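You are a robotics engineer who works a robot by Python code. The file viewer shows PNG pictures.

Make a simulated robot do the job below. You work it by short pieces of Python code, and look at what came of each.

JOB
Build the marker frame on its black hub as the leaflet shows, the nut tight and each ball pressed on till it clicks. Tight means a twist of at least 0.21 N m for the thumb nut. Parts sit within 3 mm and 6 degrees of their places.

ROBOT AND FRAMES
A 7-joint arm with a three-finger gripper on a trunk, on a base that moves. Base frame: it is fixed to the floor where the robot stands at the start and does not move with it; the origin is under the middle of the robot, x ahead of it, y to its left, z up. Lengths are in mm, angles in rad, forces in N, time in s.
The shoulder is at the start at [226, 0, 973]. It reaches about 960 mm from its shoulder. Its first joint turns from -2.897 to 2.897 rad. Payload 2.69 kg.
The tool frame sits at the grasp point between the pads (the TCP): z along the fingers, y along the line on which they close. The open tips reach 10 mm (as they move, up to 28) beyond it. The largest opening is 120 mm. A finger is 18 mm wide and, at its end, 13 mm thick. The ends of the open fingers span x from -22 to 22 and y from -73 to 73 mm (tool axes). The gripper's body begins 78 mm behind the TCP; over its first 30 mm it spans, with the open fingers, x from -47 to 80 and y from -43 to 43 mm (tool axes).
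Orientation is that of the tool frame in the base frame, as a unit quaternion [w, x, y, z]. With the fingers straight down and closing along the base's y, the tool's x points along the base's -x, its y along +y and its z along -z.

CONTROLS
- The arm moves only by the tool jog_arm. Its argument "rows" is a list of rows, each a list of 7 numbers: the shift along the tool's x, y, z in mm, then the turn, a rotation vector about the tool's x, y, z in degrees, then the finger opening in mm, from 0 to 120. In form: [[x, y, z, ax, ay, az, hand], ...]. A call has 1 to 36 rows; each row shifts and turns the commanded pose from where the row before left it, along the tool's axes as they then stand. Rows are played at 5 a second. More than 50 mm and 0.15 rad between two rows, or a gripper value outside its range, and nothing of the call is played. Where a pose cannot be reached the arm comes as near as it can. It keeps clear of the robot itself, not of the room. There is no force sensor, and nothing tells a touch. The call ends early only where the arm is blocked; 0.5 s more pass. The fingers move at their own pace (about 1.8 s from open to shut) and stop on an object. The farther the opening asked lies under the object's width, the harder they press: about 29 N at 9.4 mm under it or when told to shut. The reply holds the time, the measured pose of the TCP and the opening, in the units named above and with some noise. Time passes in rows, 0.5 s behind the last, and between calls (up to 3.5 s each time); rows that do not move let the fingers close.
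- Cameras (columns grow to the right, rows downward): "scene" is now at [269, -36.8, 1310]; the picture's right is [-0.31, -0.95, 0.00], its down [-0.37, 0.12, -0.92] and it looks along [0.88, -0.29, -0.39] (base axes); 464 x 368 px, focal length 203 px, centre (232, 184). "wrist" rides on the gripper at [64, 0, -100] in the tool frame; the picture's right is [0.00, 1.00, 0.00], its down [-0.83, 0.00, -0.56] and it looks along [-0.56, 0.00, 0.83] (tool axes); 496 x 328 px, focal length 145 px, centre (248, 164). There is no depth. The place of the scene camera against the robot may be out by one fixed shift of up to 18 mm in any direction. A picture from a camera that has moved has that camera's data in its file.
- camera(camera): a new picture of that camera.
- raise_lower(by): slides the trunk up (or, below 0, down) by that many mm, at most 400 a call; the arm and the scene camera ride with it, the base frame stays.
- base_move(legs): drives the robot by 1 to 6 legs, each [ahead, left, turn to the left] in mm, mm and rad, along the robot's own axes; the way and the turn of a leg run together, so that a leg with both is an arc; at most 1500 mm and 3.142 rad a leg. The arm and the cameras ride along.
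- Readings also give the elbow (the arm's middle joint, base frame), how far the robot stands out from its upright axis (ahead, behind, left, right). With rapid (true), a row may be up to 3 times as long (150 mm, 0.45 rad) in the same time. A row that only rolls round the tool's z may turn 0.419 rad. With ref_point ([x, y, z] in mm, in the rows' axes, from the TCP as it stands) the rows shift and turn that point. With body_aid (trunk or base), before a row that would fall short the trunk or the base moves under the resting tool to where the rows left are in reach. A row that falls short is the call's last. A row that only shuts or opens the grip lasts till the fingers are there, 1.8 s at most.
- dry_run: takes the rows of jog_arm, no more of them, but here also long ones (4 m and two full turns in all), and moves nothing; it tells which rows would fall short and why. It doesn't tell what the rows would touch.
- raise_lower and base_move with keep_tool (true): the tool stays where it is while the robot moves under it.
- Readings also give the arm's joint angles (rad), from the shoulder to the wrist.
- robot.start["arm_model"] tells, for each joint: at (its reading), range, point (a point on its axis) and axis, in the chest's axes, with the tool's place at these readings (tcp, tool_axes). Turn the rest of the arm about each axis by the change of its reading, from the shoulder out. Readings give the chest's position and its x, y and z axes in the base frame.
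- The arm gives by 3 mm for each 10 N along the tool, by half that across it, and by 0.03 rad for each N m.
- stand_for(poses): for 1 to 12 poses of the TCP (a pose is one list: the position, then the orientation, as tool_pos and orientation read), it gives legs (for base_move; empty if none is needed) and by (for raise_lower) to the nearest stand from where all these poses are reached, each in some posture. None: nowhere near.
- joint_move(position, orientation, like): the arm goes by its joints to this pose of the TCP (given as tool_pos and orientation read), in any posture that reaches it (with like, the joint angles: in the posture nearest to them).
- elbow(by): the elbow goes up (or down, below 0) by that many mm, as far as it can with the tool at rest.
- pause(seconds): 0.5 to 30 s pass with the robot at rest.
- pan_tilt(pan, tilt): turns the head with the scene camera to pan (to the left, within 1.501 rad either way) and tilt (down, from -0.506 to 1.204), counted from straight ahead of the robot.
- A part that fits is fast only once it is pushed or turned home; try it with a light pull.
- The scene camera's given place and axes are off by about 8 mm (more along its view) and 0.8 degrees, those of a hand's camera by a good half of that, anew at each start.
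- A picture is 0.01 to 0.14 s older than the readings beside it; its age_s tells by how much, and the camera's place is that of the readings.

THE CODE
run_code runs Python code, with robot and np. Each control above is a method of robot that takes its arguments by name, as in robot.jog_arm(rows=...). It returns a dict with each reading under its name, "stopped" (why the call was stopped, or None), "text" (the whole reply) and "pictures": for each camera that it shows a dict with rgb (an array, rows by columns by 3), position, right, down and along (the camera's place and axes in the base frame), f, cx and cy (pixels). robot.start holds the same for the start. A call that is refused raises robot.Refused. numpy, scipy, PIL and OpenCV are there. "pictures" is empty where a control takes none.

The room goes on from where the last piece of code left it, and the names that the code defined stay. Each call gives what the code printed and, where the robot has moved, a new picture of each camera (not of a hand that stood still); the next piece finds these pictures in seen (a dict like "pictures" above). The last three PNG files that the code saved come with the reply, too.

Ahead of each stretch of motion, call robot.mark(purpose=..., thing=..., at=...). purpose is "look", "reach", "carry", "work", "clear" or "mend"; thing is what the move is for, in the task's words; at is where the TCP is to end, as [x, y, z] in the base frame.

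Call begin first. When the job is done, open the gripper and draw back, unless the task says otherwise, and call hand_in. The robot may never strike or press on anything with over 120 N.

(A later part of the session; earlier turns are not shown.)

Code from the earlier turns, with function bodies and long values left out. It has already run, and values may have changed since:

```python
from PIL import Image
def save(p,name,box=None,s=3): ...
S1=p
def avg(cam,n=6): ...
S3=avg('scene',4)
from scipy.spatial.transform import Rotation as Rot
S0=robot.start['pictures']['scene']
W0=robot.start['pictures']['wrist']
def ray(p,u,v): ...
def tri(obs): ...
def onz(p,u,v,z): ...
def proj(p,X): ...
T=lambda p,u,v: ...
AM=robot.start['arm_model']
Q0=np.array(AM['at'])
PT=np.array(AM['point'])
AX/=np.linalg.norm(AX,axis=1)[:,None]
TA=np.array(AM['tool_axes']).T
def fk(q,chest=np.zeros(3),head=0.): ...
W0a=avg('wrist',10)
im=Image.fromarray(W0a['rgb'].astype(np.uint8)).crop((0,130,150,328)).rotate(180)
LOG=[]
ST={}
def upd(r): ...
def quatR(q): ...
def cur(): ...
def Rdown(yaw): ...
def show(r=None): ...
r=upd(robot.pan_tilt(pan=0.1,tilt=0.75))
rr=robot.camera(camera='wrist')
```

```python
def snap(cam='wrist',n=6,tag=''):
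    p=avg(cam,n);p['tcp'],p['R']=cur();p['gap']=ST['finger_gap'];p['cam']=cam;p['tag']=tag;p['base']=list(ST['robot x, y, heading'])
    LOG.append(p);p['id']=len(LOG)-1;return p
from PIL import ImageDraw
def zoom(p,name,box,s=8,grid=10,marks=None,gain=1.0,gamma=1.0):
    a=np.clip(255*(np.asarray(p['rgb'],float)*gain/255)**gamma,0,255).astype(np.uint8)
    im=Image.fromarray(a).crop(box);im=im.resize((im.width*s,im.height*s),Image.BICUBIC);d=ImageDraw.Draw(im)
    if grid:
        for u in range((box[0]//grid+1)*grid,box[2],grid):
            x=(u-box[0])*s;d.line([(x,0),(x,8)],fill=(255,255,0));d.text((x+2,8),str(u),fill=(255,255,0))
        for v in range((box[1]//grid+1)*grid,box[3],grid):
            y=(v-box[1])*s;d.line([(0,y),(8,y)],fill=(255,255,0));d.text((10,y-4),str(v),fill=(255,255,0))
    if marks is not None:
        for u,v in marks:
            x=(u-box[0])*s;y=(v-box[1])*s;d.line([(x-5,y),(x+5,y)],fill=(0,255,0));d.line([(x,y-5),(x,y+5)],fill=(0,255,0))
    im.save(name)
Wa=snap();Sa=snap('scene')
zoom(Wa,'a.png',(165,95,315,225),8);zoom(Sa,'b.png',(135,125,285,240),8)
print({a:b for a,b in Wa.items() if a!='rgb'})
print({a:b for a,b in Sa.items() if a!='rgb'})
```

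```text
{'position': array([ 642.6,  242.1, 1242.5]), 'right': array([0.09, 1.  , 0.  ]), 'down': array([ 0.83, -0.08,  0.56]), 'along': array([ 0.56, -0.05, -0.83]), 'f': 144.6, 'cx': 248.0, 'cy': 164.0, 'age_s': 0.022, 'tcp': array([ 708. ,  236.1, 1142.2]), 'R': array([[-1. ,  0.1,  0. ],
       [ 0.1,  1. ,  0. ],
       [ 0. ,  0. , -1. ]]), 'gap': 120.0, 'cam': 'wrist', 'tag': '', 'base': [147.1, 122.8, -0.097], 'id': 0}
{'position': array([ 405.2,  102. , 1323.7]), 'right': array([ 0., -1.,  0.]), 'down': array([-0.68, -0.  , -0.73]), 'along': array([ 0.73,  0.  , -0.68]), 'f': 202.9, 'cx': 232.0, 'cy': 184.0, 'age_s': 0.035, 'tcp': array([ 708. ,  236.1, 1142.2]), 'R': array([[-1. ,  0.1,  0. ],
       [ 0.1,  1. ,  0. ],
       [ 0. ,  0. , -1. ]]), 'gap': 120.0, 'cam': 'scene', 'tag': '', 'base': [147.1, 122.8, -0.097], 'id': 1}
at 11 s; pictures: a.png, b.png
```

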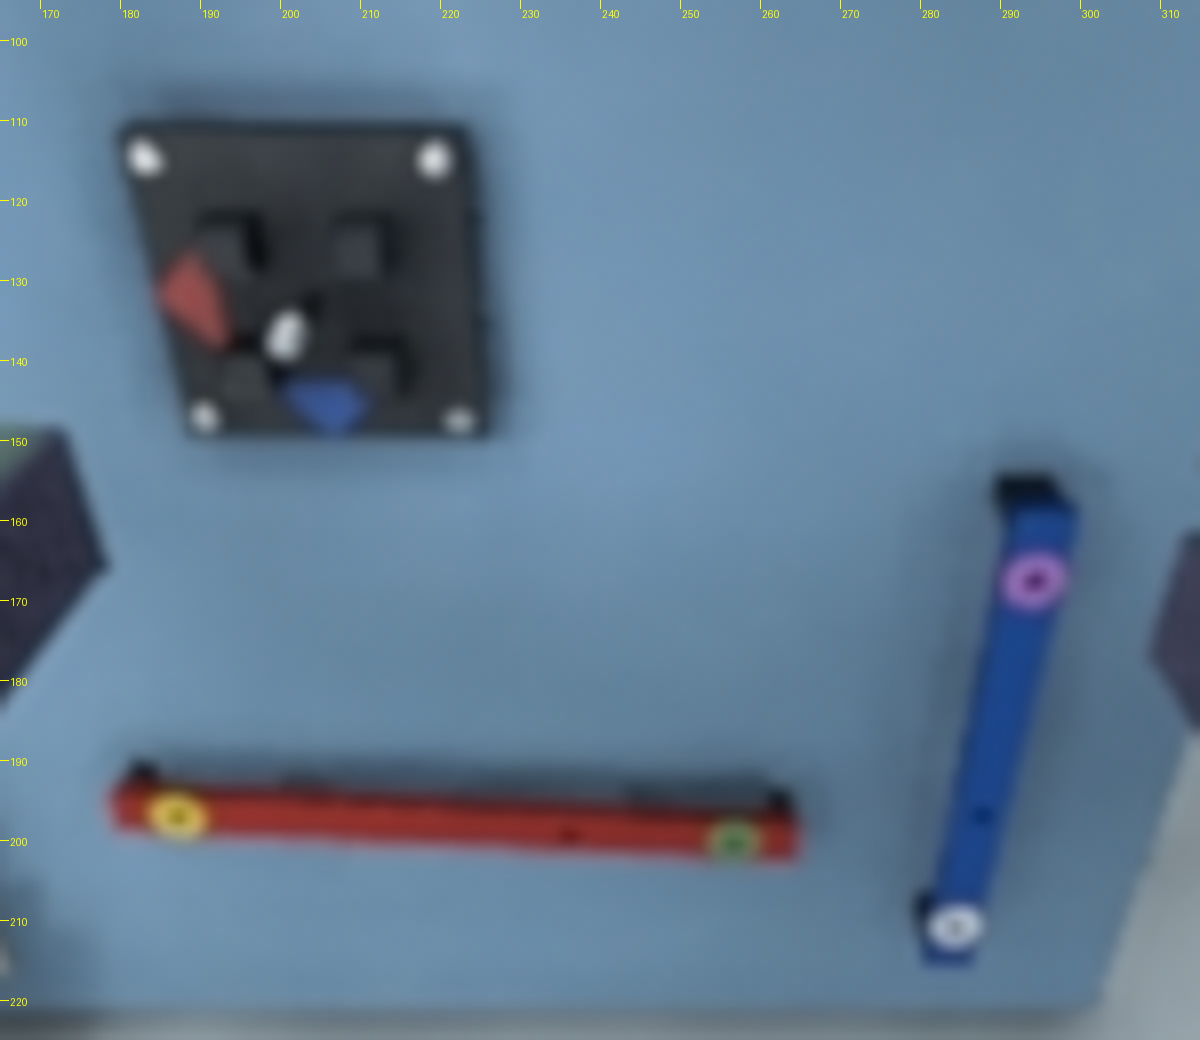

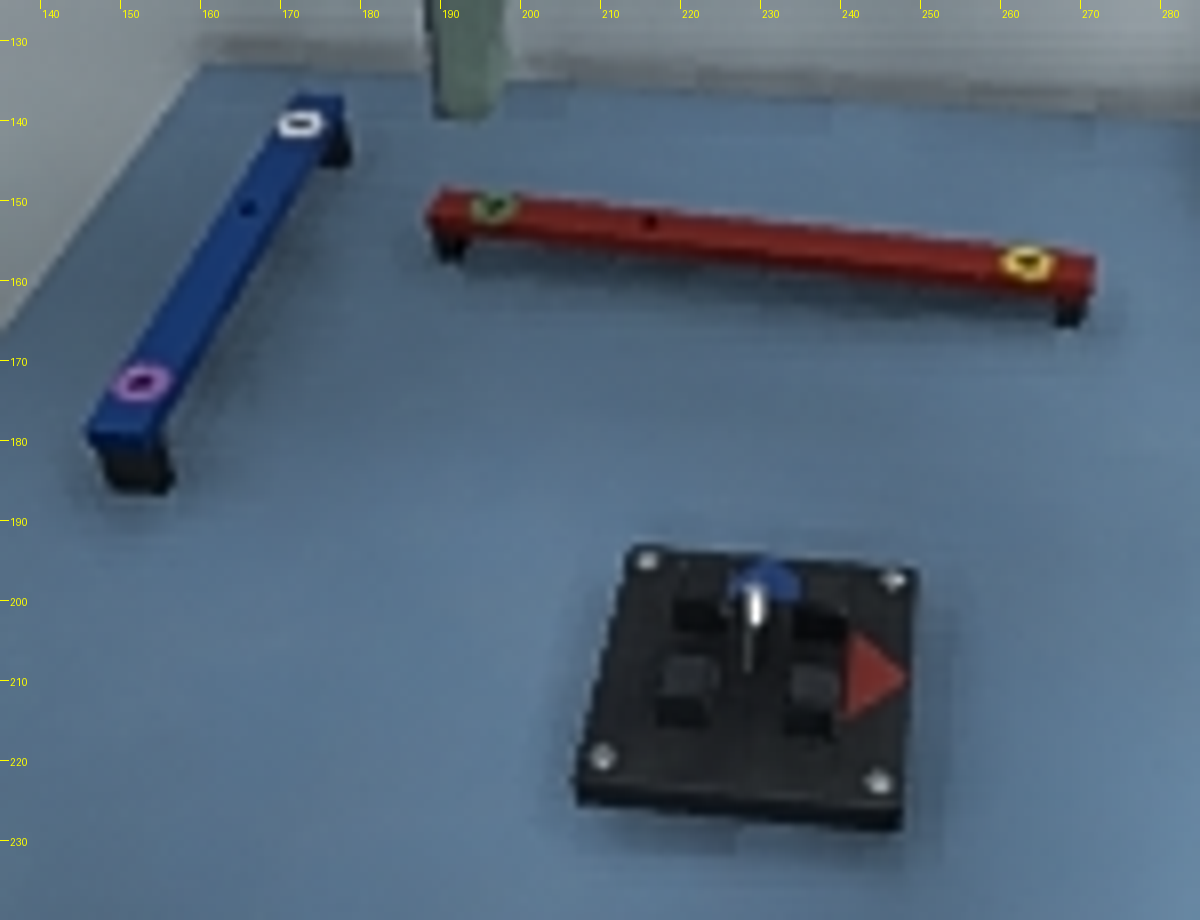

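```python
from scipy.optimize import least_squares
from scipy import ndimage as ndi
for p in (W0a,): 
    p['tcp']=np.array(robot.start['tool_pos']);p['R']=quatR(robot.start['orientation']);p['gap']=120;p['cam']='wrist';p['base']=[-3.8,.5,.001];LOG.append(p);p['id']=len(LOG)-1
for p in (S0,S1,S3):
    p['cam']='scene';p['base']=[-3.8,.5,.001];LOG.append(p);p['id']=len(LOG)-1
def feat(a,kind):
    a=np.asarray(a,float);r,g,b=a[...,0],a[...,1],a[...,2]
    return {'bright':(r+g+b)/3,'dark':-(r+g+b)/3,'yellow':g-b,'green':g-(r+b)/2,'pink':r-g,'white':r,'dr':-r,'db':-b}[kind]
def blob(p,u,v,kind,rad=4,thr=0.4):
    F=feat(p['rgb'],kind);yy,xx=np.mgrid[:F.shape[0],:F.shape[1]]+0.5
    for it in range(4):
        m=(xx-u)**2+(yy-v)**2<rad**2
        lo=np.percentile(F[m],15);hi=F[m].max();w=np.clip(F-(lo+thr*(hi-lo)),0,None)*m
        if kind in('yellow','green','pink','white'): w=np.minimum(w,0.3*(hi-lo))
        u=(w*xx).sum()/w.sum();v=(w*yy).sum()/w.sum()
    return u,v
OBS=[]  # (pic id, name, u, v, sigma)
def add(p,name,u,v,kind=None,rad=4,sig=0.25):
    if kind: u,v=blob(p,u,v,kind,rad)
    OBS[:]=[o for o in OBS if not(o[0]==p['id'] and o[1]==name)]
    OBS.append((p['id'],name,u,v,sig));return round(u,2),round(v,2)
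for n,u,v,k,rad in [('s_nr',183,114.6,'bright',3.5),('s_nl',219.2,114.8,'bright',3.5),('s_fr',190.5,147,'bright',2.5),('s_fl',222.3,147.5,'bright',2.3),('yellow',187.2,197,'dark',1.5),('green',256.7,200.3,'green',5),('pink',294.3,167.6,'pink',6),('white',284.3,210.8,'white',5),('rh',236.2,199.2,'dr',2),('bh',287.7,196.9,'db',2)]:
    if n=='yellow':k='yellow';rad=5.5
    print(n,add(Wa,n,u,v,k,rad),end=' ')
print()
for n,u,v,k,rad in [('s_nr',245,222.6,'bright',2.5),('s_nl',210.3,219.5,'bright',2.5),('s_fr',246.6,197.4,'bright',2),('s_fl',216,195,'bright',2),('yellow',263.4,157.7,'yellow',5),('green',196.8,150.6,'green',4),('pink',152.7,172.7,'pink',5),('white',172.4,140.4,'white',4),('rh',216.2,152.6,'dr',1.8),('bh',166,151,'db',1.8)]:
    print(n,add(Sa,n,u,v,k,rad),end=' ')
print()
for n,u,v,k,rad in [('s_nr',630,521,'bright',2.5),('s_nl',728,527,'bright',2.5),('s_fr',633,590,'bright',2),('s_fl',721,595,'bright',2),('yellow',597,700,'yellow',5),('green',791,717,'green',4),('pink',906,657,'pink',5),('white',861,746,'white',4)]:
    print(n,add(W0a,n,u/3,v/3,k,rad),end=' ')
for n,u,v,k,rad in [('s_nr',1104,755,'bright',2.5),('s_nl',997,695,'bright',2.5),('s_fr',1143,702,'bright',2),('s_fl',1040,653,'bright',1.6),('yellow',1264,633,'yellow',6),('green',1027,539,'green',4),('pink',894,538,'pink',5),('white',972,494,'white',4)]:
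    print(n,add(S1,n,u/3,v/3,k,rad,0.4),end=' ')
for n,u,v,k,rad in [('s_nr',416,824,'bright',2.5),('s_nl',299,842,'bright',2.5),('s_fr',435,754,'bright',2),('s_fl',333,765,'bright',1.6),('yellow',501,641,'yellow',5),('green',294,657,'green',5),('pink',111,742,'pink',7),('white',213,638,'white',5)]:
    print(n,add(S0,n,u/3,v/3,k,rad,0.4),end=' ')
print()
CAL={'wrist':np.zeros(8),'scene':np.zeros(8)}
def cal(p,c=None):
    c=CAL[p['cam']] if c is None else c
    B=np.stack([p['right'],p['down'],p['along']],1);U,_,Vt=np.linalg.svd(B);B=U@Vt
    B2=B@Rot.from_rotvec(np.radians(c[3:6])).as_matrix()
    q=dict(p);q['position']=np.array(p['position'])+B@c[:3];q['right'],q['down'],q['along']=B2.T;q['f']=p['f']*(1+c[6]/100)
    return q
PTS={}
def ba(verbose=True,usescene=True):
    obs=[o for o in OBS if usescene or LOG[o[0]]['cam']=='wrist']
    names=sorted({o[1] for o in obs if sum(1 for b in obs if b[1]==o[1])>1});obs=[o for o in obs if o[1] in names]
    ids=sorted({o[0] for o in obs})
    X0=[tri([(cal(LOG[o[0]]),o[2],o[3]) for o in obs if o[1]==n])[0] for n in names]
    x0=np.r_[CAL['wrist'],CAL['scene'],np.zeros(6*len(ids)),np.ravel(X0)]
    def res(x,full=True):
        cw,cs=x[:8],x[8:16];D=x[16:16+6*len(ids)].reshape(-1,6);X=x[16+6*len(ids):].reshape(-1,3);out=[]
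        cams={i:cal(LOG[i],(cw if LOG[i]['cam']=='wrist' else cs)+np.r_[D[k],0,0]) for k,i in enumerate(ids)}
        for i,n,u,v,s in obs: out.append((proj(cams[i],X[names.index(n)])-(u,v))/(s if full else 1))
        if not full: return np.array(out)
        sd=np.array([[.3,.3,.3,.08,.08,.08] if LOG[i]['cam']=='wrist' else [1,1,1,.15,.15,.15] for i in ids])
        return np.r_[np.ravel(out),cw/[3,3,3,.4,.4,.4,.2,1],cs/[10,10,10,.7,.7,.7,.2,1],np.ravel(D/sd)]
    s=least_squares(res,x0,loss='soft_l1',f_scale=2);x=s.x
    C=np.linalg.pinv(s.jac.T@s.jac);sd=np.sqrt(np.diag(C))
    CAL['wrist']=x[:8];CAL['scene']=x[8:16];X=x[16+6*len(ids):].reshape(-1,3);SX=sd[16+6*len(ids):].reshape(-1,3)
    for n,a in zip(names,X): PTS[n]=a
    if verbose:
        print('wrist',x[:7],'+-',sd[:7]);print('scene',x[8:15],'+-',sd[8:15])
        for n,a,b in zip(names,X,SX): print(' ',n,a,b)
        e=res(x,False)
        for k,i in enumerate(ids): print('  pic',i,LOG[i]['cam'],'rms %.2f'%np.sqrt(np.mean([e[j]@e[j] for j,o in enumerate(obs) if o[0]==i])),x[16+6*k:22+6*k])
ba()
```

```text
s_nr (np.float64(183.09), np.float64(114.81)) s_nl (np.float64(219.25), np.float64(114.96)) s_fr (np.float64(190.52), np.float64(147.18)) s_fl (np.float64(222.48), np.float64(147.73)) yellow (np.float64(187.23), np.float64(196.68)) green (np.float64(256.77), np.float64(200.47)) pink (np.float64(294.25), np.float64(167.59)) white (np.float64(284.7), np.float64(210.83)) rh (np.float64(236.07), np.float64(199.81)) bh (np.float64(287.92), np.float64(197.0)) 
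s_nr (np.float64(245.0), np.float64(223.09)) s_nl (np.float64(210.36), np.float64(219.91)) s_fr (np.float64(247.11), np.float64(197.43)) s_fl (np.float64(215.97), np.float64(195.15)) yellow (np.float64(263.49), np.float64(158.2)) green (np.float64(196.76), np.float64(150.37)) pink (np.float64(152.74), np.float64(172.92)) white (np.float64(172.54), np.float64(140.52)) rh (np.float64(216.45), np.float64(152.54)) bh (np.float64(166.0), np.float64(151.19)) 
s_nr (np.float64(210.06), np.float64(173.63)) s_nl (np.float64(243.14), np.float64(175.91)) s_fr (np.float64(210.8), np.float64(198.8)) s_fl (np.float64(240.27), np.float64(199.16)) yellow (np.float64(198.95), np.float64(233.04)) green (np.float64(263.11), np.float64(239.88)) pink (np.float64(301.85), np.float64(219.1)) white (np.float64(287.3), np.float64(249.27)) s_nr (np.float64(368.46), np.float64(252.07)) s_nl (np.float64(332.47), np.float64(232.22)) s_fr (np.float64(381.24), np.float64(233.69)) s_fl (np.float64(347.08), np.float64(217.27)) yellow (np.float64(421.11), np.float64(211.61)) green (np.float64(342.87), np.float64(178.7)) pink (np.float64(297.94), np.float64(179.64)) white (np.float64(323.59), np.float64(164.71)) s_nr (np.float64(139.43), np.float64(274.47)) s_nl (np.float64(100.27), np.float64(280.37)) s_fr (np.float64(145.07), np.float64(251.3)) s_fl (np.float64(111.63), np.float64(254.38)) yellow (np.float64(166.75), np.float64(214.3)) green (np.float64(98.27), np.float64(218.09)) pink (np.float64(37.49), np.float64(247.5)) white (np.float64(71.16), np.float64(213.34)) 
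wrist [-3.78  1.77 -1.97 -0.01  0.14  0.14 -0.03] +- [2.81 2.64 2.74 0.28 0.28 0.21 0.2 ]
scene [-1.62 10.   12.28  0.22  0.15 -0.33  0.05] +- [2.52 3.78 2.75 0.28 0.26 0.2  0.19]
  bh [1032.33  343.6   889.77] [7.41 4.83 6.81]
  green [1045.5   233.63  884.84] [5.49 4.2  5.08]
  pink [905.69 354.7  891.11] [4.18 4.24 4.85]
  rh [1034.8   159.72  884.02] [5.98 4.05 5.44]
  s_fl [826.87 149.08 874.86] [3.5  3.35 4.01]
  s_fr [817.    58.18 875.69] [3.56 3.22 3.91]
  s_nl [736.17 158.52 872.74] [3.13 3.11 3.76]
  s_nr [727.47  67.35 872.4 ] [3.18 2.96 3.65]
  white [1103.54  335.42  891.86] [6.8  4.85 5.75]
  yellow [1002.91  -10.62  882.39] [4.92 3.88 4.42]
  pic 0 wrist rms 0.14 [ 0.08 -0.03  0.01  0.03  0.06 -0.02]
  pic 1 scene rms 0.17 [ 0.21 -0.07  0.34 -0.02  0.08 -0.03]
  pic 2 wrist rms 0.59 [-0.12  0.05 -0.03 -0.03 -0.05  0.02]
  pic 3 scene rms 0.46 [-0.05  0.32 -0.49 -0.01 -0.02  0.01]
  pic 4 scene rms 0.15 [-0.18 -0.16  0.25  0.03 -0.05  0.01]
at 11 s; pictures: none, as the robot has not moved
```

```python
from scipy.interpolate import PchipInterpolator, CubicSpline
CMD={'g':120.}
def plan(wps,v=40.,w=0.13,roll=None,ease=True,start=None,g0=None):
    """wps: (pos, R or yaw[deg], grip). smooth rows through the waypoints; v mm/row, w rad/row"""
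    p0,R0=start if start else cur()
    P=[np.array(p0,float)];Rs=[R0];G=[CMD['g'] if g0 is None else g0]
    for p,R,g in wps:
        P.append(np.array(p,float));Rs.append(Rs[-1] if R is None else (Rdown(R) if np.isscalar(R) else R));G.append(G[-1] if g is None else g)
    P=np.array(P);rv=[Rot.from_matrix(Rs[i].T@Rs[i+1]).as_rotvec() for i in range(len(P)-1)]
    L=[max(np.linalg.norm(P[i+1]-P[i])/v,np.linalg.norm(rv[i])/w,1e-3) for i in range(len(P)-1)]
    s=np.r_[0,np.cumsum(L)];f=PchipInterpolator(s,P) if len(P)>2 else (lambda t:P[0]+(P[1]-P[0])*t/s[1])
    n=int(np.ceil(s[-1]+(1.5 if ease and s[-1]>1.5 else 0)))
    while True:
        wt=np.ones(n)
        if ease and n>=4: wt[0]=.5;wt[-1]=.3;wt[-2]=.7
        t=np.cumsum(wt)/wt.sum()*s[-1];rows=[];pp,RR=P[0],Rs[0]
        for ti in t:
            i=min(np.searchsorted(s,ti-1e-9)-1,len(L)-1);i=max(i,0);a=(ti-s[i])/L[i]
            p=f(ti);R=Rs[i]@Rot.from_rotvec(rv[i]*a).as_matrix();g=G[i]+(G[i+1]-G[i])*a
            rows.append([*(RR.T@(p-pp)),*np.degrees(Rot.from_matrix(RR.T@R).as_rotvec()),float(np.clip(g,0,120))]);pp,RR=p,R
        A=np.array(rows)
        if np.linalg.norm(A[:,:3],axis=1).max()<49 and np.linalg.norm(A[:,3:6],axis=1).max()<8.5: break
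        n+=1
    return [[round(float(x),3) for x in r] for r in rows]
def jog(rows,**k):
    for i in range(0,len(rows),36):
        r=upd(robot.jog_arm(rows=rows[i:i+36],**k));CMD['g']=rows[min(i+36,len(rows))-1][6]
        if r.get('stopped'): print(r['text']);break
    show(r);return r
def go(wps,**k): return jog(plan(wps,**k))
def dry(wps,**k):
    rows=plan(wps,**k);print(len(rows),robot.dry_run(rows=rows[:36])['text'])
dry([([800,110,1000],125,100),([1024,105,975],81,70)])
```

```text
15 every row is in reach
at 11 s; pictures: scene, wrist
```

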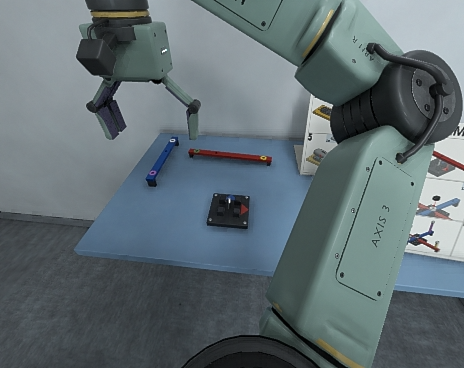

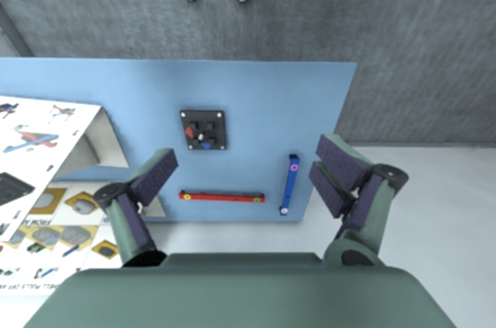

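```python
robot.mark(purpose="reach", thing="red bar", at=[1024,105,905])
go([([795,105,975],135,100)])
Wb=snap();Sb=snap('scene')
zoom(Wb,'a.png',(160,50,340,200),7,marks=[proj(cal(Wb),PTS[n]) for n in PTS])
```

```text
t 13.3 tcp [795.2 103.9 976.3] yaw 134.82 z-axis [   -0.     4. -1000.] gap 100.5 q [0.913, 1.848, -1.26, 1.95, 1.953, -1.742, 1.803] elbow [584.1, -176.9, 1135.2] base [147.1, 122.8, -0.097] chest z 1026.5
at 13 s; pictures: scene, wrist, a.png
```

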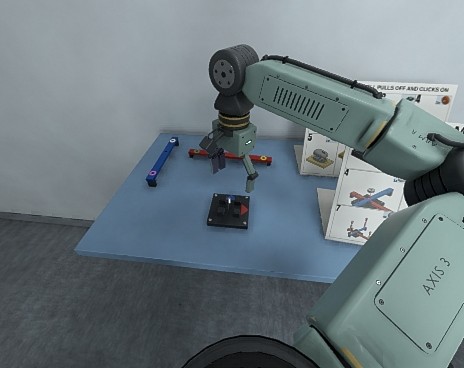

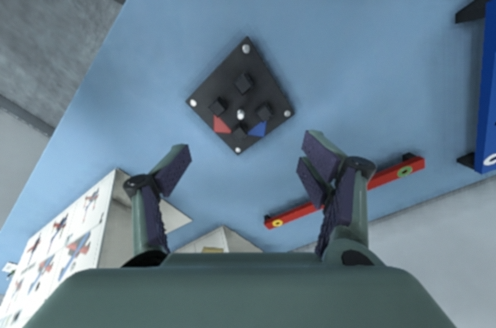

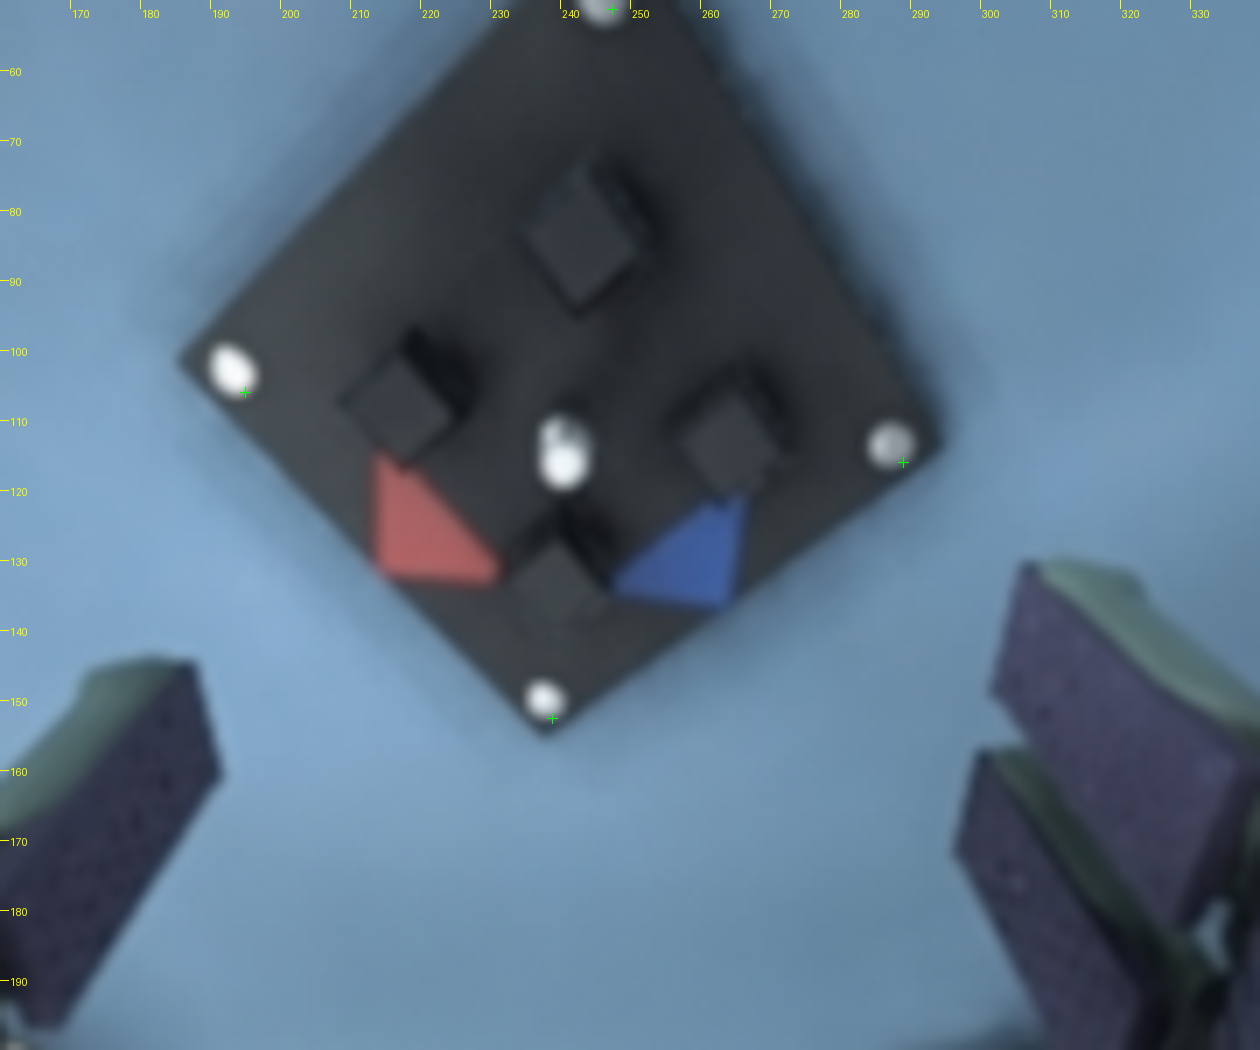

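```python
for n,u,v,k,rad in [('s_nr',193.3,102.8,'bright',5.5),('s_nl',246,48.5,'bright',6.5),('s_fr',237.8,150,'bright',4.2),('s_fl',287.3,113.4,'bright',5),('yellow',277.5,222,'yellow',7),('green',405,171,'green',9)]:
    print(n,add(Wb,n,u,v,k,rad),end=' ')
OBS[:]=[o for o in OBS if not(o[0]==W0a['id'] and o[1]=='s_fr')]
ba()
c=(PTS['yellow']+PTS['green'])/2;d=PTS['green']-PTS['yellow'];print(c,np.linalg.norm(d),np.degrees(np.arctan2(d[1],d[0])))
```

```text
s_nr (np.float64(193.26), np.float64(103.08)) s_nl (np.float64(245.27), np.float64(48.81)) s_fr (np.float64(237.76), np.float64(149.98)) s_fl (np.float64(286.95), np.float64(113.61)) yellow (np.float64(277.34), np.float64(222.75)) green (np.float64(404.68), np.float64(171.8)) wrist [-1.04  1.99 -1.99  0.57  0.33  0.08  0.  ] +- [1.79 2.2  2.62 0.18 0.21 0.21 0.19]
scene [-3.7  11.77 13.85 -0.04 -0.05 -0.39  0.06] +- [2.07 3.4  2.67 0.25 0.23 0.2  0.19]
  bh [1033.51  349.86  881.79] [6.33 3.36 5.8 ]
  green [1045.36  238.65  877.57] [3.76 2.64 3.85]
  pink [905.48 360.48 884.54] [3.19 2.66 3.99]
  rh [1033.73  164.41  877.72] [4.83 2.51 4.75]
  s_fl [824.72 152.92 870.36] [1.96 1.79 3.38]
  s_fr [815.24  61.99 869.9 ] [1.79 1.7  3.31]
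  s_nl [733.54 162.12 869.14] [1.62 1.61 3.19]
  s_nr [724.68  71.13 869.28] [1.45 1.44 3.14]
  white [1104.23  341.49  884.13] [5.3  3.28 4.62]
  yellow [1001.39   -6.14  877.03] [2.85 2.34 3.5 ]
  pic 0 wrist rms 0.10 [ 0.1  -0.1   0.06  0.06  0.08  0.01]
  pic 1 scene rms 0.17 [ 0.27  0.03  0.22 -0.03  0.08 -0.03]
  pic 2 wrist rms 0.21 [-0.15  0.04 -0.05 -0.04 -0.09 -0.01]
  pic 3 scene rms 0.43 [-0.03  0.51 -0.6  -0.06  0.01 -0.02]
  pic 4 scene rms 0.28 [-0.29 -0.43  0.49  0.1  -0.1   0.03]
  pic 6 wrist rms 0.11 [ 0.03  0.08 -0.02 -0.    0.02  0.  ]
[1023.38  116.25  877.3 ] 248.71075770986485 79.81767777883417
at 13 s; pictures: none, as the robot has not moved
```

```python
go([([960,105,975],95,70),([1023,105,945],79.8,50)])
Wc=snap();Sc=snap('scene')
zoom(Wc,'a.png',(160,0,340,260),5,marks=[proj(cal(Wc),PTS[n]) for n in PTS])
zoom(Sc,'b.png',(150,60,330,240),6)
```

```text
t 15.6 tcp [1022.9  106.3  943.4] yaw 80.18 z-axis [   -5.    -4. -1000.] gap 50.0 q [0.377, 1.838, -1.588, 0.965, 1.799, -1.716, 2.246] elbow [693.4, -30.2, 1120.9] base [147.1, 122.8, -0.097] chest z 1028.5
at 16 s; pictures: scene, wrist, a.png, b.png
```

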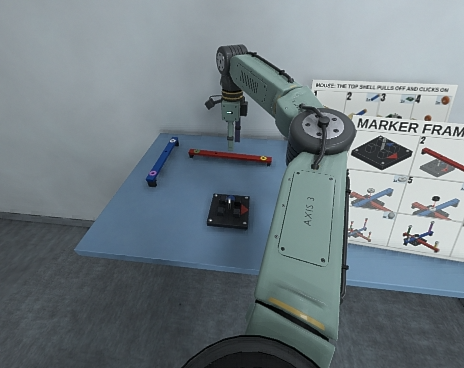

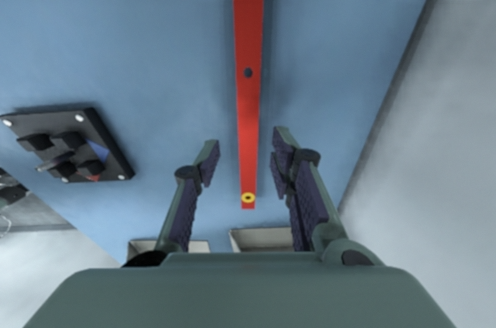

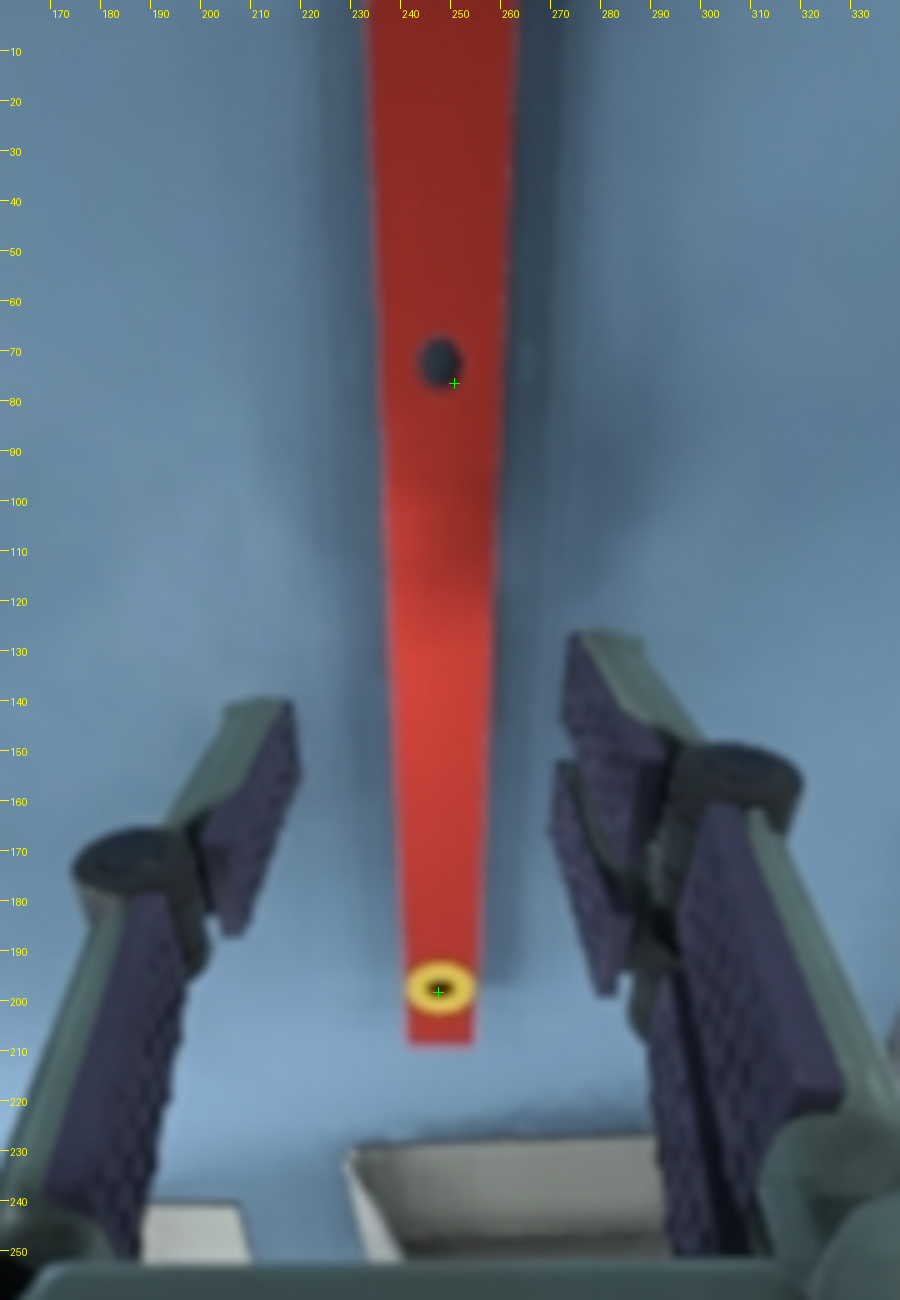

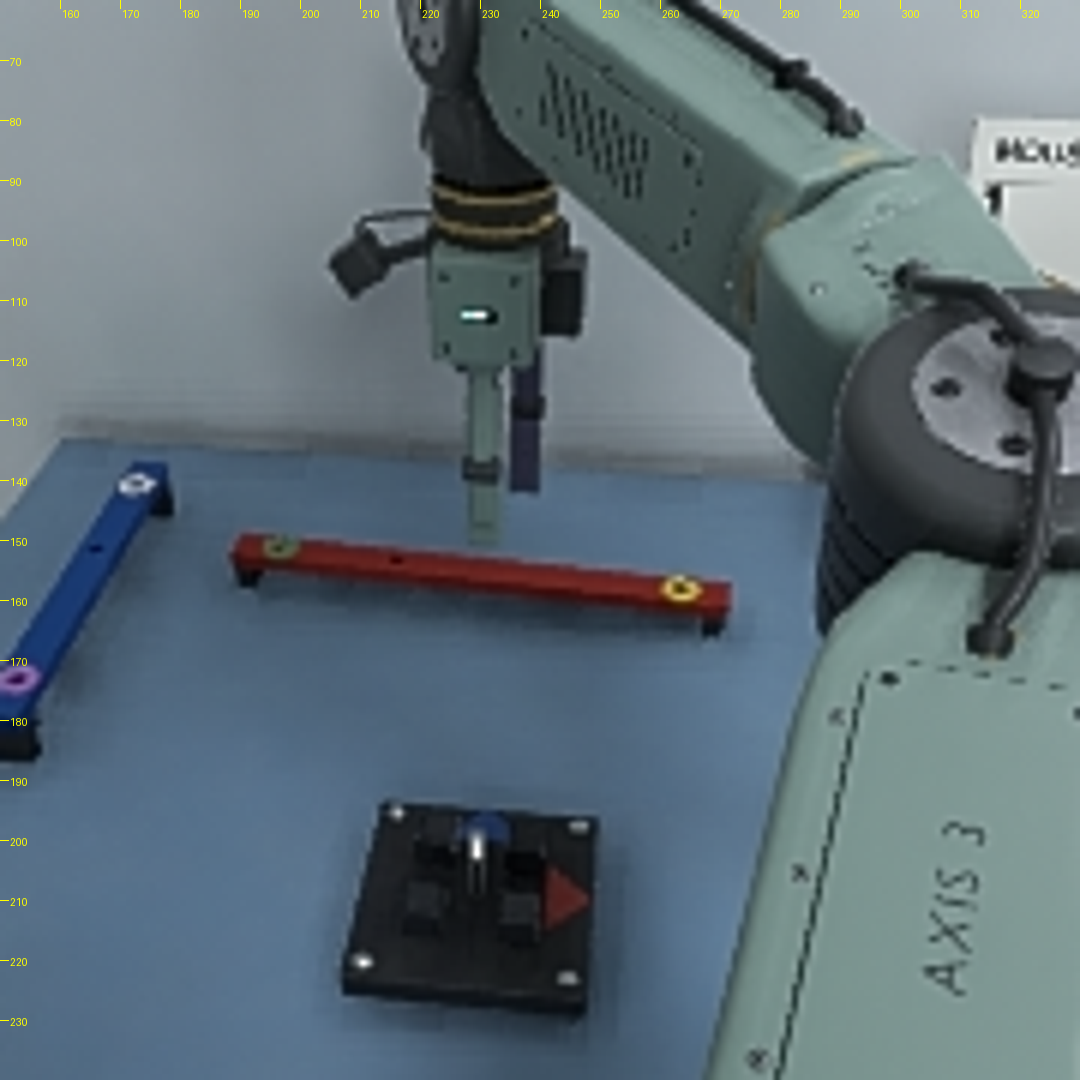

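```python
for n,u,v,k,rad in [('s_nl',7.5,123,'bright',5),('s_fl',79.5,118,'bright',5),('s_fr',121,177,'bright',3.5),('yellow',248,197.5,'yellow',9),('rh',248,72.6,'dr',7)]:
    print(n,add(Wc,n,u,v,k,rad),end=' ')
ba()
zoom(Wa,'a.png',(150,125,360,200),7,gamma=0.7)
zoom(Wc,'b.png',(0,95,145,195),9,gamma=0.7)
zoom(Sc,'c.png',(340,110,464,265),8,grid=0)
```

```text
s_nl (np.float64(7.18), np.float64(123.18)) s_fl (np.float64(79.32), np.float64(118.39)) s_fr (np.float64(121.4), np.float64(177.36)) yellow (np.float64(248.13), np.float64(197.58)) rh (np.float64(248.26), np.float64(72.76)) wrist [ 0.18  0.79 -2.77  0.33  0.63 -0.   -0.02] +- [1.01 1.89 2.6  0.15 0.14 0.17 0.19]
scene [-4.14 12.04 12.29  0.13 -0.21 -0.43  0.04] +- [1.99 3.28 2.64 0.23 0.18 0.17 0.19]
  bh [1033.83  353.55  884.  ] [5.95 2.44 5.65]
  green [1046.6   242.29  879.17] [2.99 1.39 3.68]
  pink [905.67 363.75 886.13] [2.56 1.66 3.78]
  rh [1033.8   168.46  880.29] [1.06 1.09 3.38]
  s_fl [826.09 155.47 870.35] [0.95 0.84 3.05]
  s_fr [816.95  64.32 869.69] [0.76 0.71 3.08]
  s_nl [734.4  164.47 869.96] [0.97 0.88 3.05]
  s_nr [726.    73.24 869.05] [0.83 0.77 3.08]
  white [1105.55  345.59  886.06] [4.54 2.05 4.36]
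  yellow [1005.24   -4.15  877.01] [0.88 0.94 3.2 ]
  pic 0 wrist rms 0.10 [ 0.04 -0.04  0.01  0.02  0.03 -0.02]
  pic 1 scene rms 0.19 [ 0.2   0.09  0.26 -0.04  0.06 -0.04]
  pic 2 wrist rms 0.24 [-0.23  0.08 -0.03 -0.04 -0.2  -0.01]
  pic 3 scene rms 0.44 [ 0.18  0.49 -0.65 -0.06  0.03  0.  ]
  pic 4 scene rms 0.33 [-0.43 -0.47  0.48  0.12 -0.1   0.02]
  pic 6 wrist rms 0.15 [ 0.19 -0.   -0.26  0.03  0.07  0.03]
  pic 8 wrist rms 0.14 [-0.   -0.04  0.26  0.01  0.05 -0.01]
at 16 s; pictures: a.png, b.png, c.png
```

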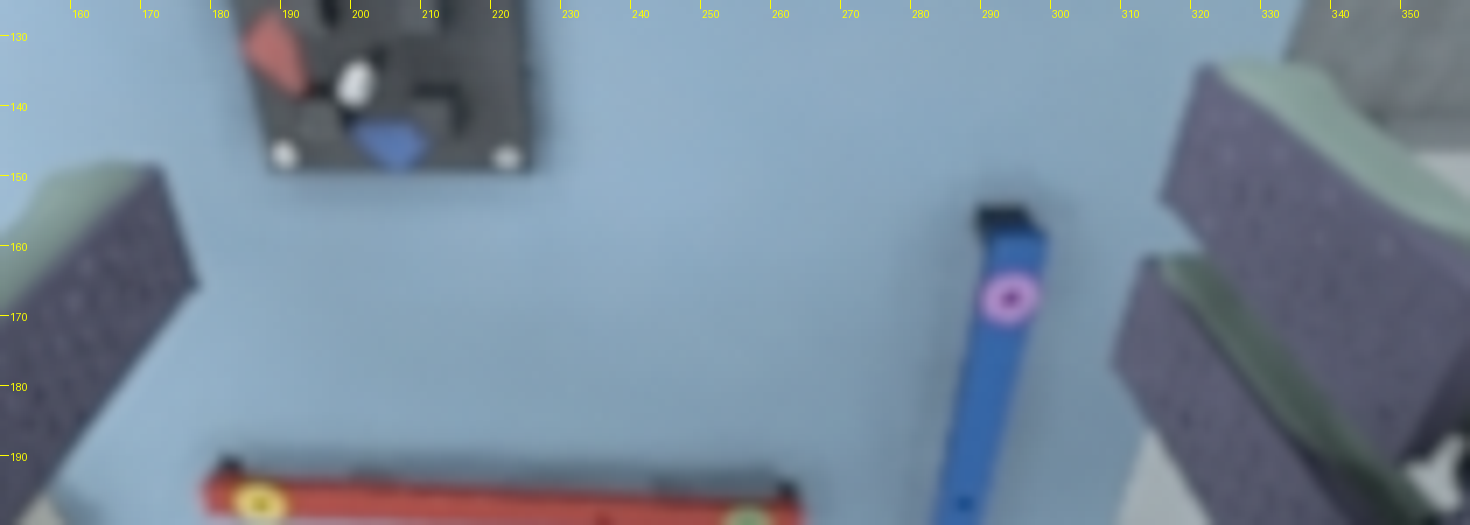

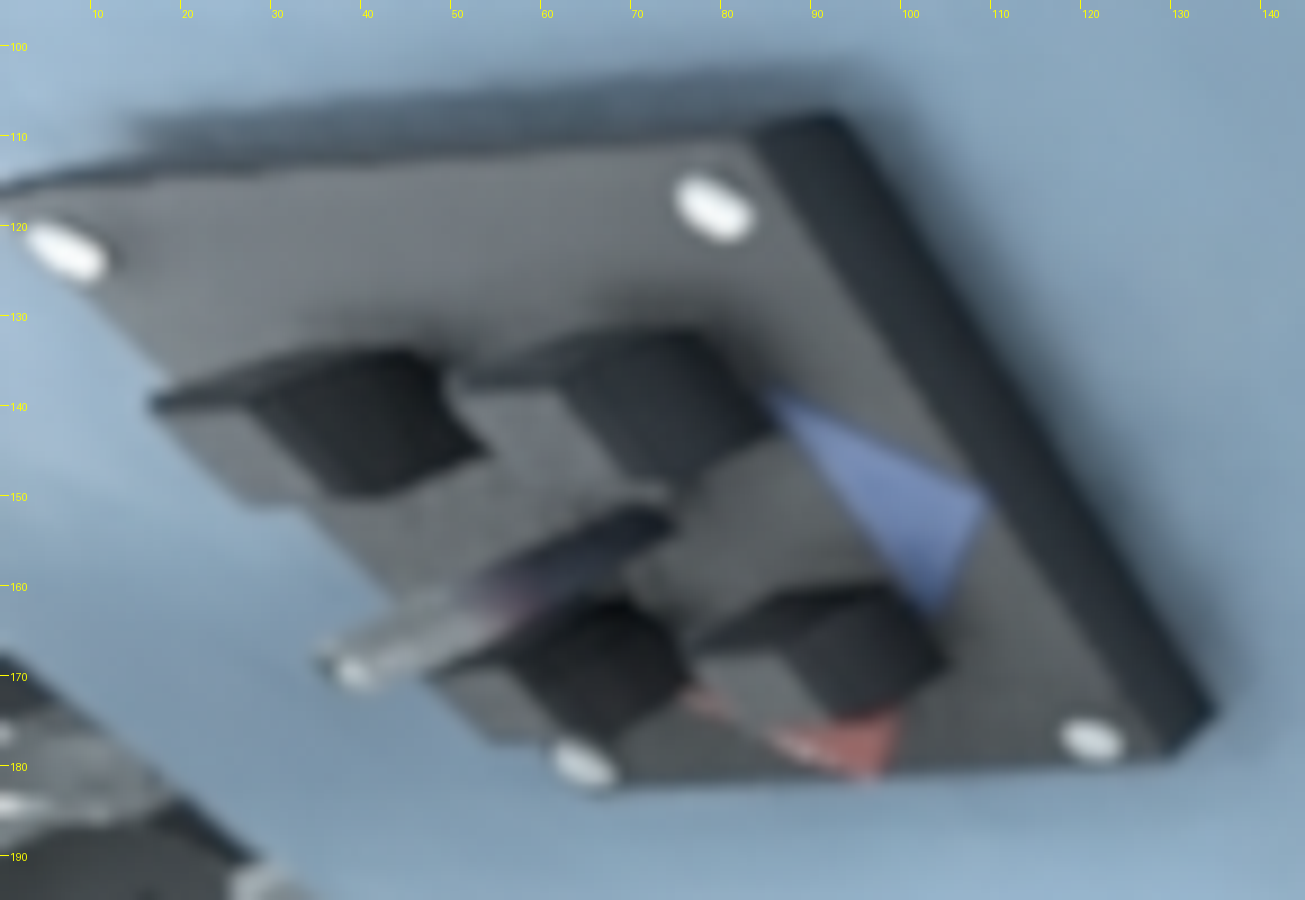

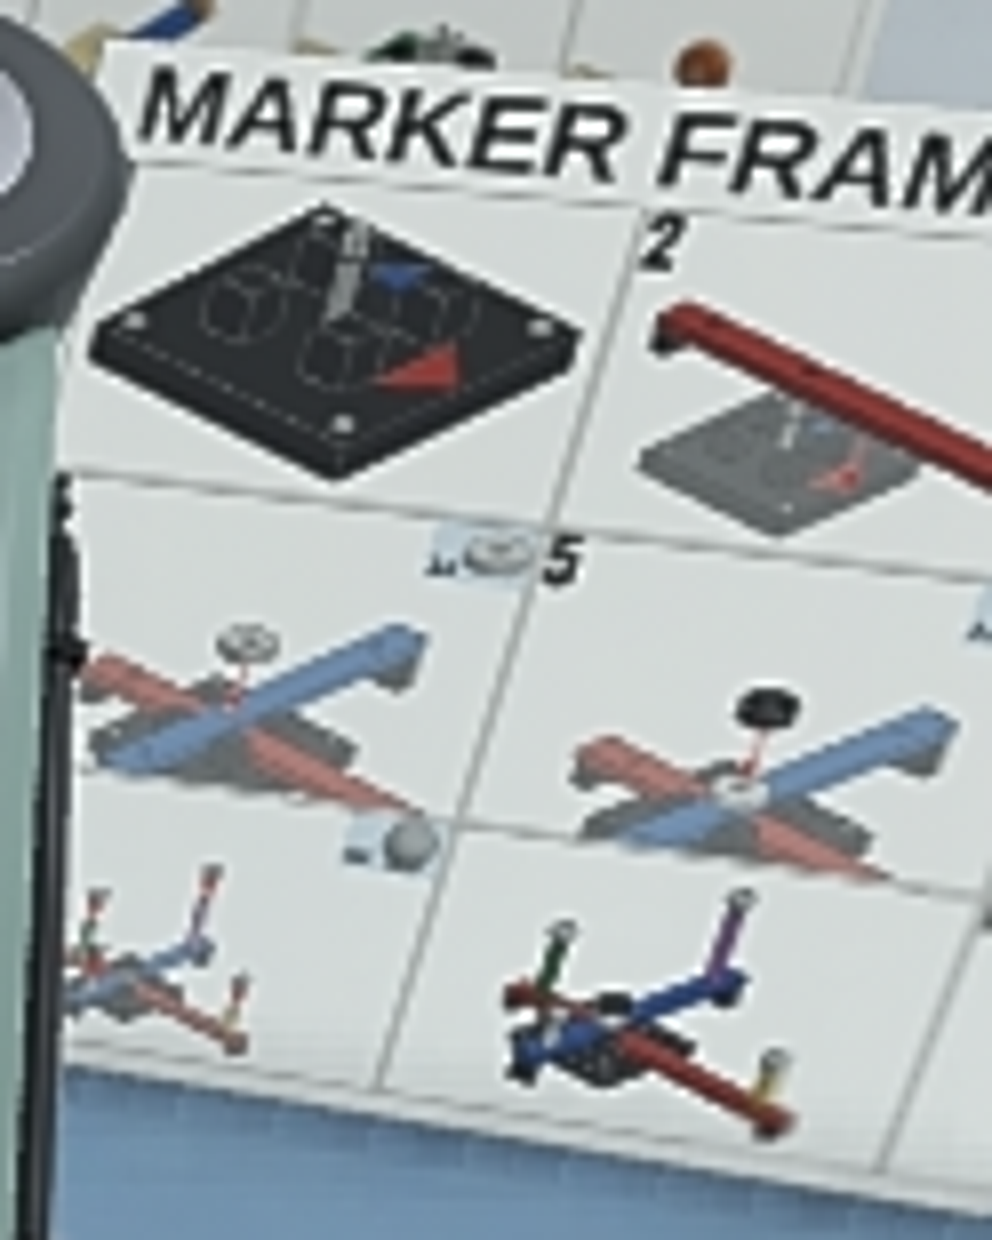

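```python
FING=[(Wa,[(172.7,148.3),(178.6,165.7),(321.3,134.1),(315.6,153.3),(312.9,161.7),(308.6,176.6)]),
(Wb,[(187.9,144.3),(191.9,160.8),(305.9,130.1),(301.4,148.7),(299.6,157.0),(296,171.6)]),
(Wc,[(218.4,139.6),(220.4,155.4),(274.2,126),(272,143.8),(271,152.2),(269.6,166)])]
def toolcam(p):
    q=dict(p);R=p['R'];q['position']=R.T@(np.array(p['position'])-p['tcp'])
    for k in('right','down','along'):q[k]=R.T@p[k]
    return q
for p in (W0a,Wa,Wb,Wc):
    q=toolcam(p);print(q['position'],q['right']*1000,q['along']*1000)
def fres(x):
    c=np.r_[x[:6],0,0];out=[]
    for k,(p,uv) in enumerate(FING):
        g=p['gap']/2+x[9];z=x[6+k];h=x[10];s=x[11]
        X=np.array([[h,-g,z],[-h,-g,z],[s+h,g,z],[s-h,g,z],[-s+h,g,z],[-s-h,g,z]])
        out.append((proj(cal(toolcam(p),c),X)-uv).ravel()/0.3)
    return np.r_[np.concatenate(out),(x[6]-10)/.5,x[9]/.5,(x[10]-9)/.5,(x[11]-13)/.5,(x[3:6]-CAL['wrist'][3:6])/.15]
s=least_squares(fres,np.r_[np.zeros(6),10,17,26,0,9,13]);print(s.x,np.sqrt(np.diag(np.linalg.inv(s.jac.T@s.jac))));print(s.fun[:36]*.3)
```

```text
[  66.3    0.9 -100.2] [   5.8 1000.     1.6] [-556.1     1.94  831.11]
[  65.67   -0.56 -100.3 ] [   5.78 1000.02    0.  ] [-557.87    3.22  829.9 ]
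[ 65.53   0.51 -98.68] [  5.65 999.97   2.64] [-555.98    0.77  831.23]
[  65.93   -1.42 -100.5 ] [  1.93 999.93   1.83] [-555.19   -0.44  831.67]
[ 1.48 -0.6   2.51  0.27  0.49  0.26 10.01 19.71 29.23  0.36  8.64 13.02] [0.39 0.44 0.68 0.15 0.14 0.07 0.5  0.57 0.63 0.22 0.08 0.1 ]
[-0.12  0.01 -0.58 -0.2   0.15 -0.25  0.04 -0.33  0.13 -0.14 -0.19  0.17 -1.05 -0.1  -0.9   0.03 -1.03  0.29 -0.81  0.13 -0.95  0.17 -0.8   0.42
  1.59  0.07  1.36  0.08  0.64  0.25  0.96 -0.06  1.1  -0.49  0.97 -0.01]
at 16 s; pictures: none, as the robot has not moved
```

```python
for i in range(4):
    p=robot.camera(camera='wrist')['pictures']['wrist'];print(p['position'],p['right']*1000,p['along']*1000,p['age_s'])
print(Wc['position'],Wc['tcp'])
q=np.array(ST['joint angles']);f=fk(q,ST['chest position'],ST['robot x, y, heading'][2]);print(f[0],f[1][:,2]*1000)
print(robot.dry_run(rows=[[0,0,1,0,0,0,50]]))
```

```text
[1033.2  171.9 1043.6] [ 985.6 -168.6   -5.7] [ -98.9 -550.2 -829.1] 0.042
[1033.2  171.9 1043.6] [ 985.6 -168.6   -5.7] [ -98.9 -550.2 -829.1] 0.042
[1033.2  171.9 1043.6] [ 985.6 -168.6   -5.7] [ -98.9 -550.2 -829.1] 0.042
[1033.2  171.9 1043.6] [ 985.6 -168.6   -5.7] [ -98.9 -550.2 -829.1] 0.042
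[1033.2  171.9 1043.6] [1022.9  106.3  943.4]
[1023.1   107.72  944.84] [  -5.81   -5.99 -999.97]
{'stopped': None, 'text': 'every row is in reach', 'every row is in reach': '', 'pictures': {}}
at 16 s; pictures: scene, wrist
```

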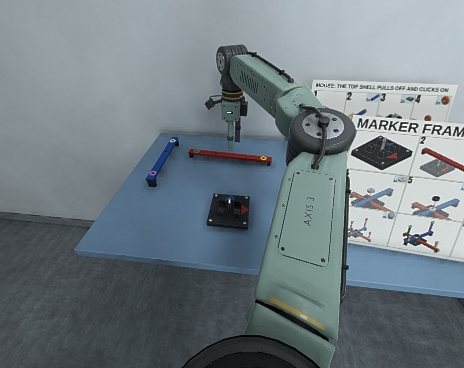

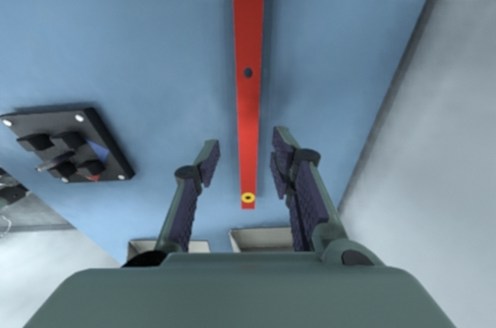

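```python
a=robot.camera(camera='wrist')['pictures']['wrist'];b=robot.camera(camera='wrist')['pictures']['wrist'];print(np.abs(a['rgb'].astype(float)-b['rgb']).mean())
TC=toolcam(W0a);TC['position']=np.array([66.0,0.3,-100.1])
def fres(x):
    c=np.r_[x[:6],0,0];out=[]
    for k,(p,uv) in enumerate(FING):
        g=p['gap']/2+x[9];z=x[6+k];h=x[10];s=x[11]
        X=np.array([[h,-g,z],[-h,-g,z],[s+h,g,z],[s-h,g,z],[-s+h,g,z],[-s-h,g,z]])
        out.append((proj(cal(TC,c),X)-uv).ravel()/0.3)
    return np.r_[np.concatenate(out),(x[6]-10)/.5,x[9]/.5,(x[10]-9)/.5,(x[11]-13)/.5,(x[3:6]-CAL['wrist'][3:6])/.15]
s=least_squares(fres,np.r_[np.zeros(6),10,17,26,0,9,13]);print(s.x,np.sqrt(np.diag(np.linalg.inv(s.jac.T@s.jac))));print(s.fun[:36]*.3)
print(cal(TC,np.r_[s.x[:6],0,0])['position'],cal(TC)['position'])
```

```text
3.0464549731182795
[ 0.32  0.07  2.06  0.28  0.62  0.26 10.   18.06 28.07  0.47  8.65 13.03] [0.39 0.44 0.68 0.15 0.14 0.07 0.5  0.57 0.63 0.22 0.08 0.1 ]
[ 0.25 -0.01 -0.3  -0.23  0.18 -0.07  0.08 -0.21  0.17 -0.04 -0.14  0.25  0.05 -0.2   0.09 -0.08 -0.1   0.25  0.04  0.02 -0.14  0.04 -0.05  0.23
  0.08 -0.07 -0.12  0.06 -0.26  0.24  0.01  0.02  0.14 -0.36 -0.03  0.19]
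[ 64.8    0.63 -98.43] [  66.89    0.48 -102.84]
at 16 s; pictures: none, as the robot has not moved
```

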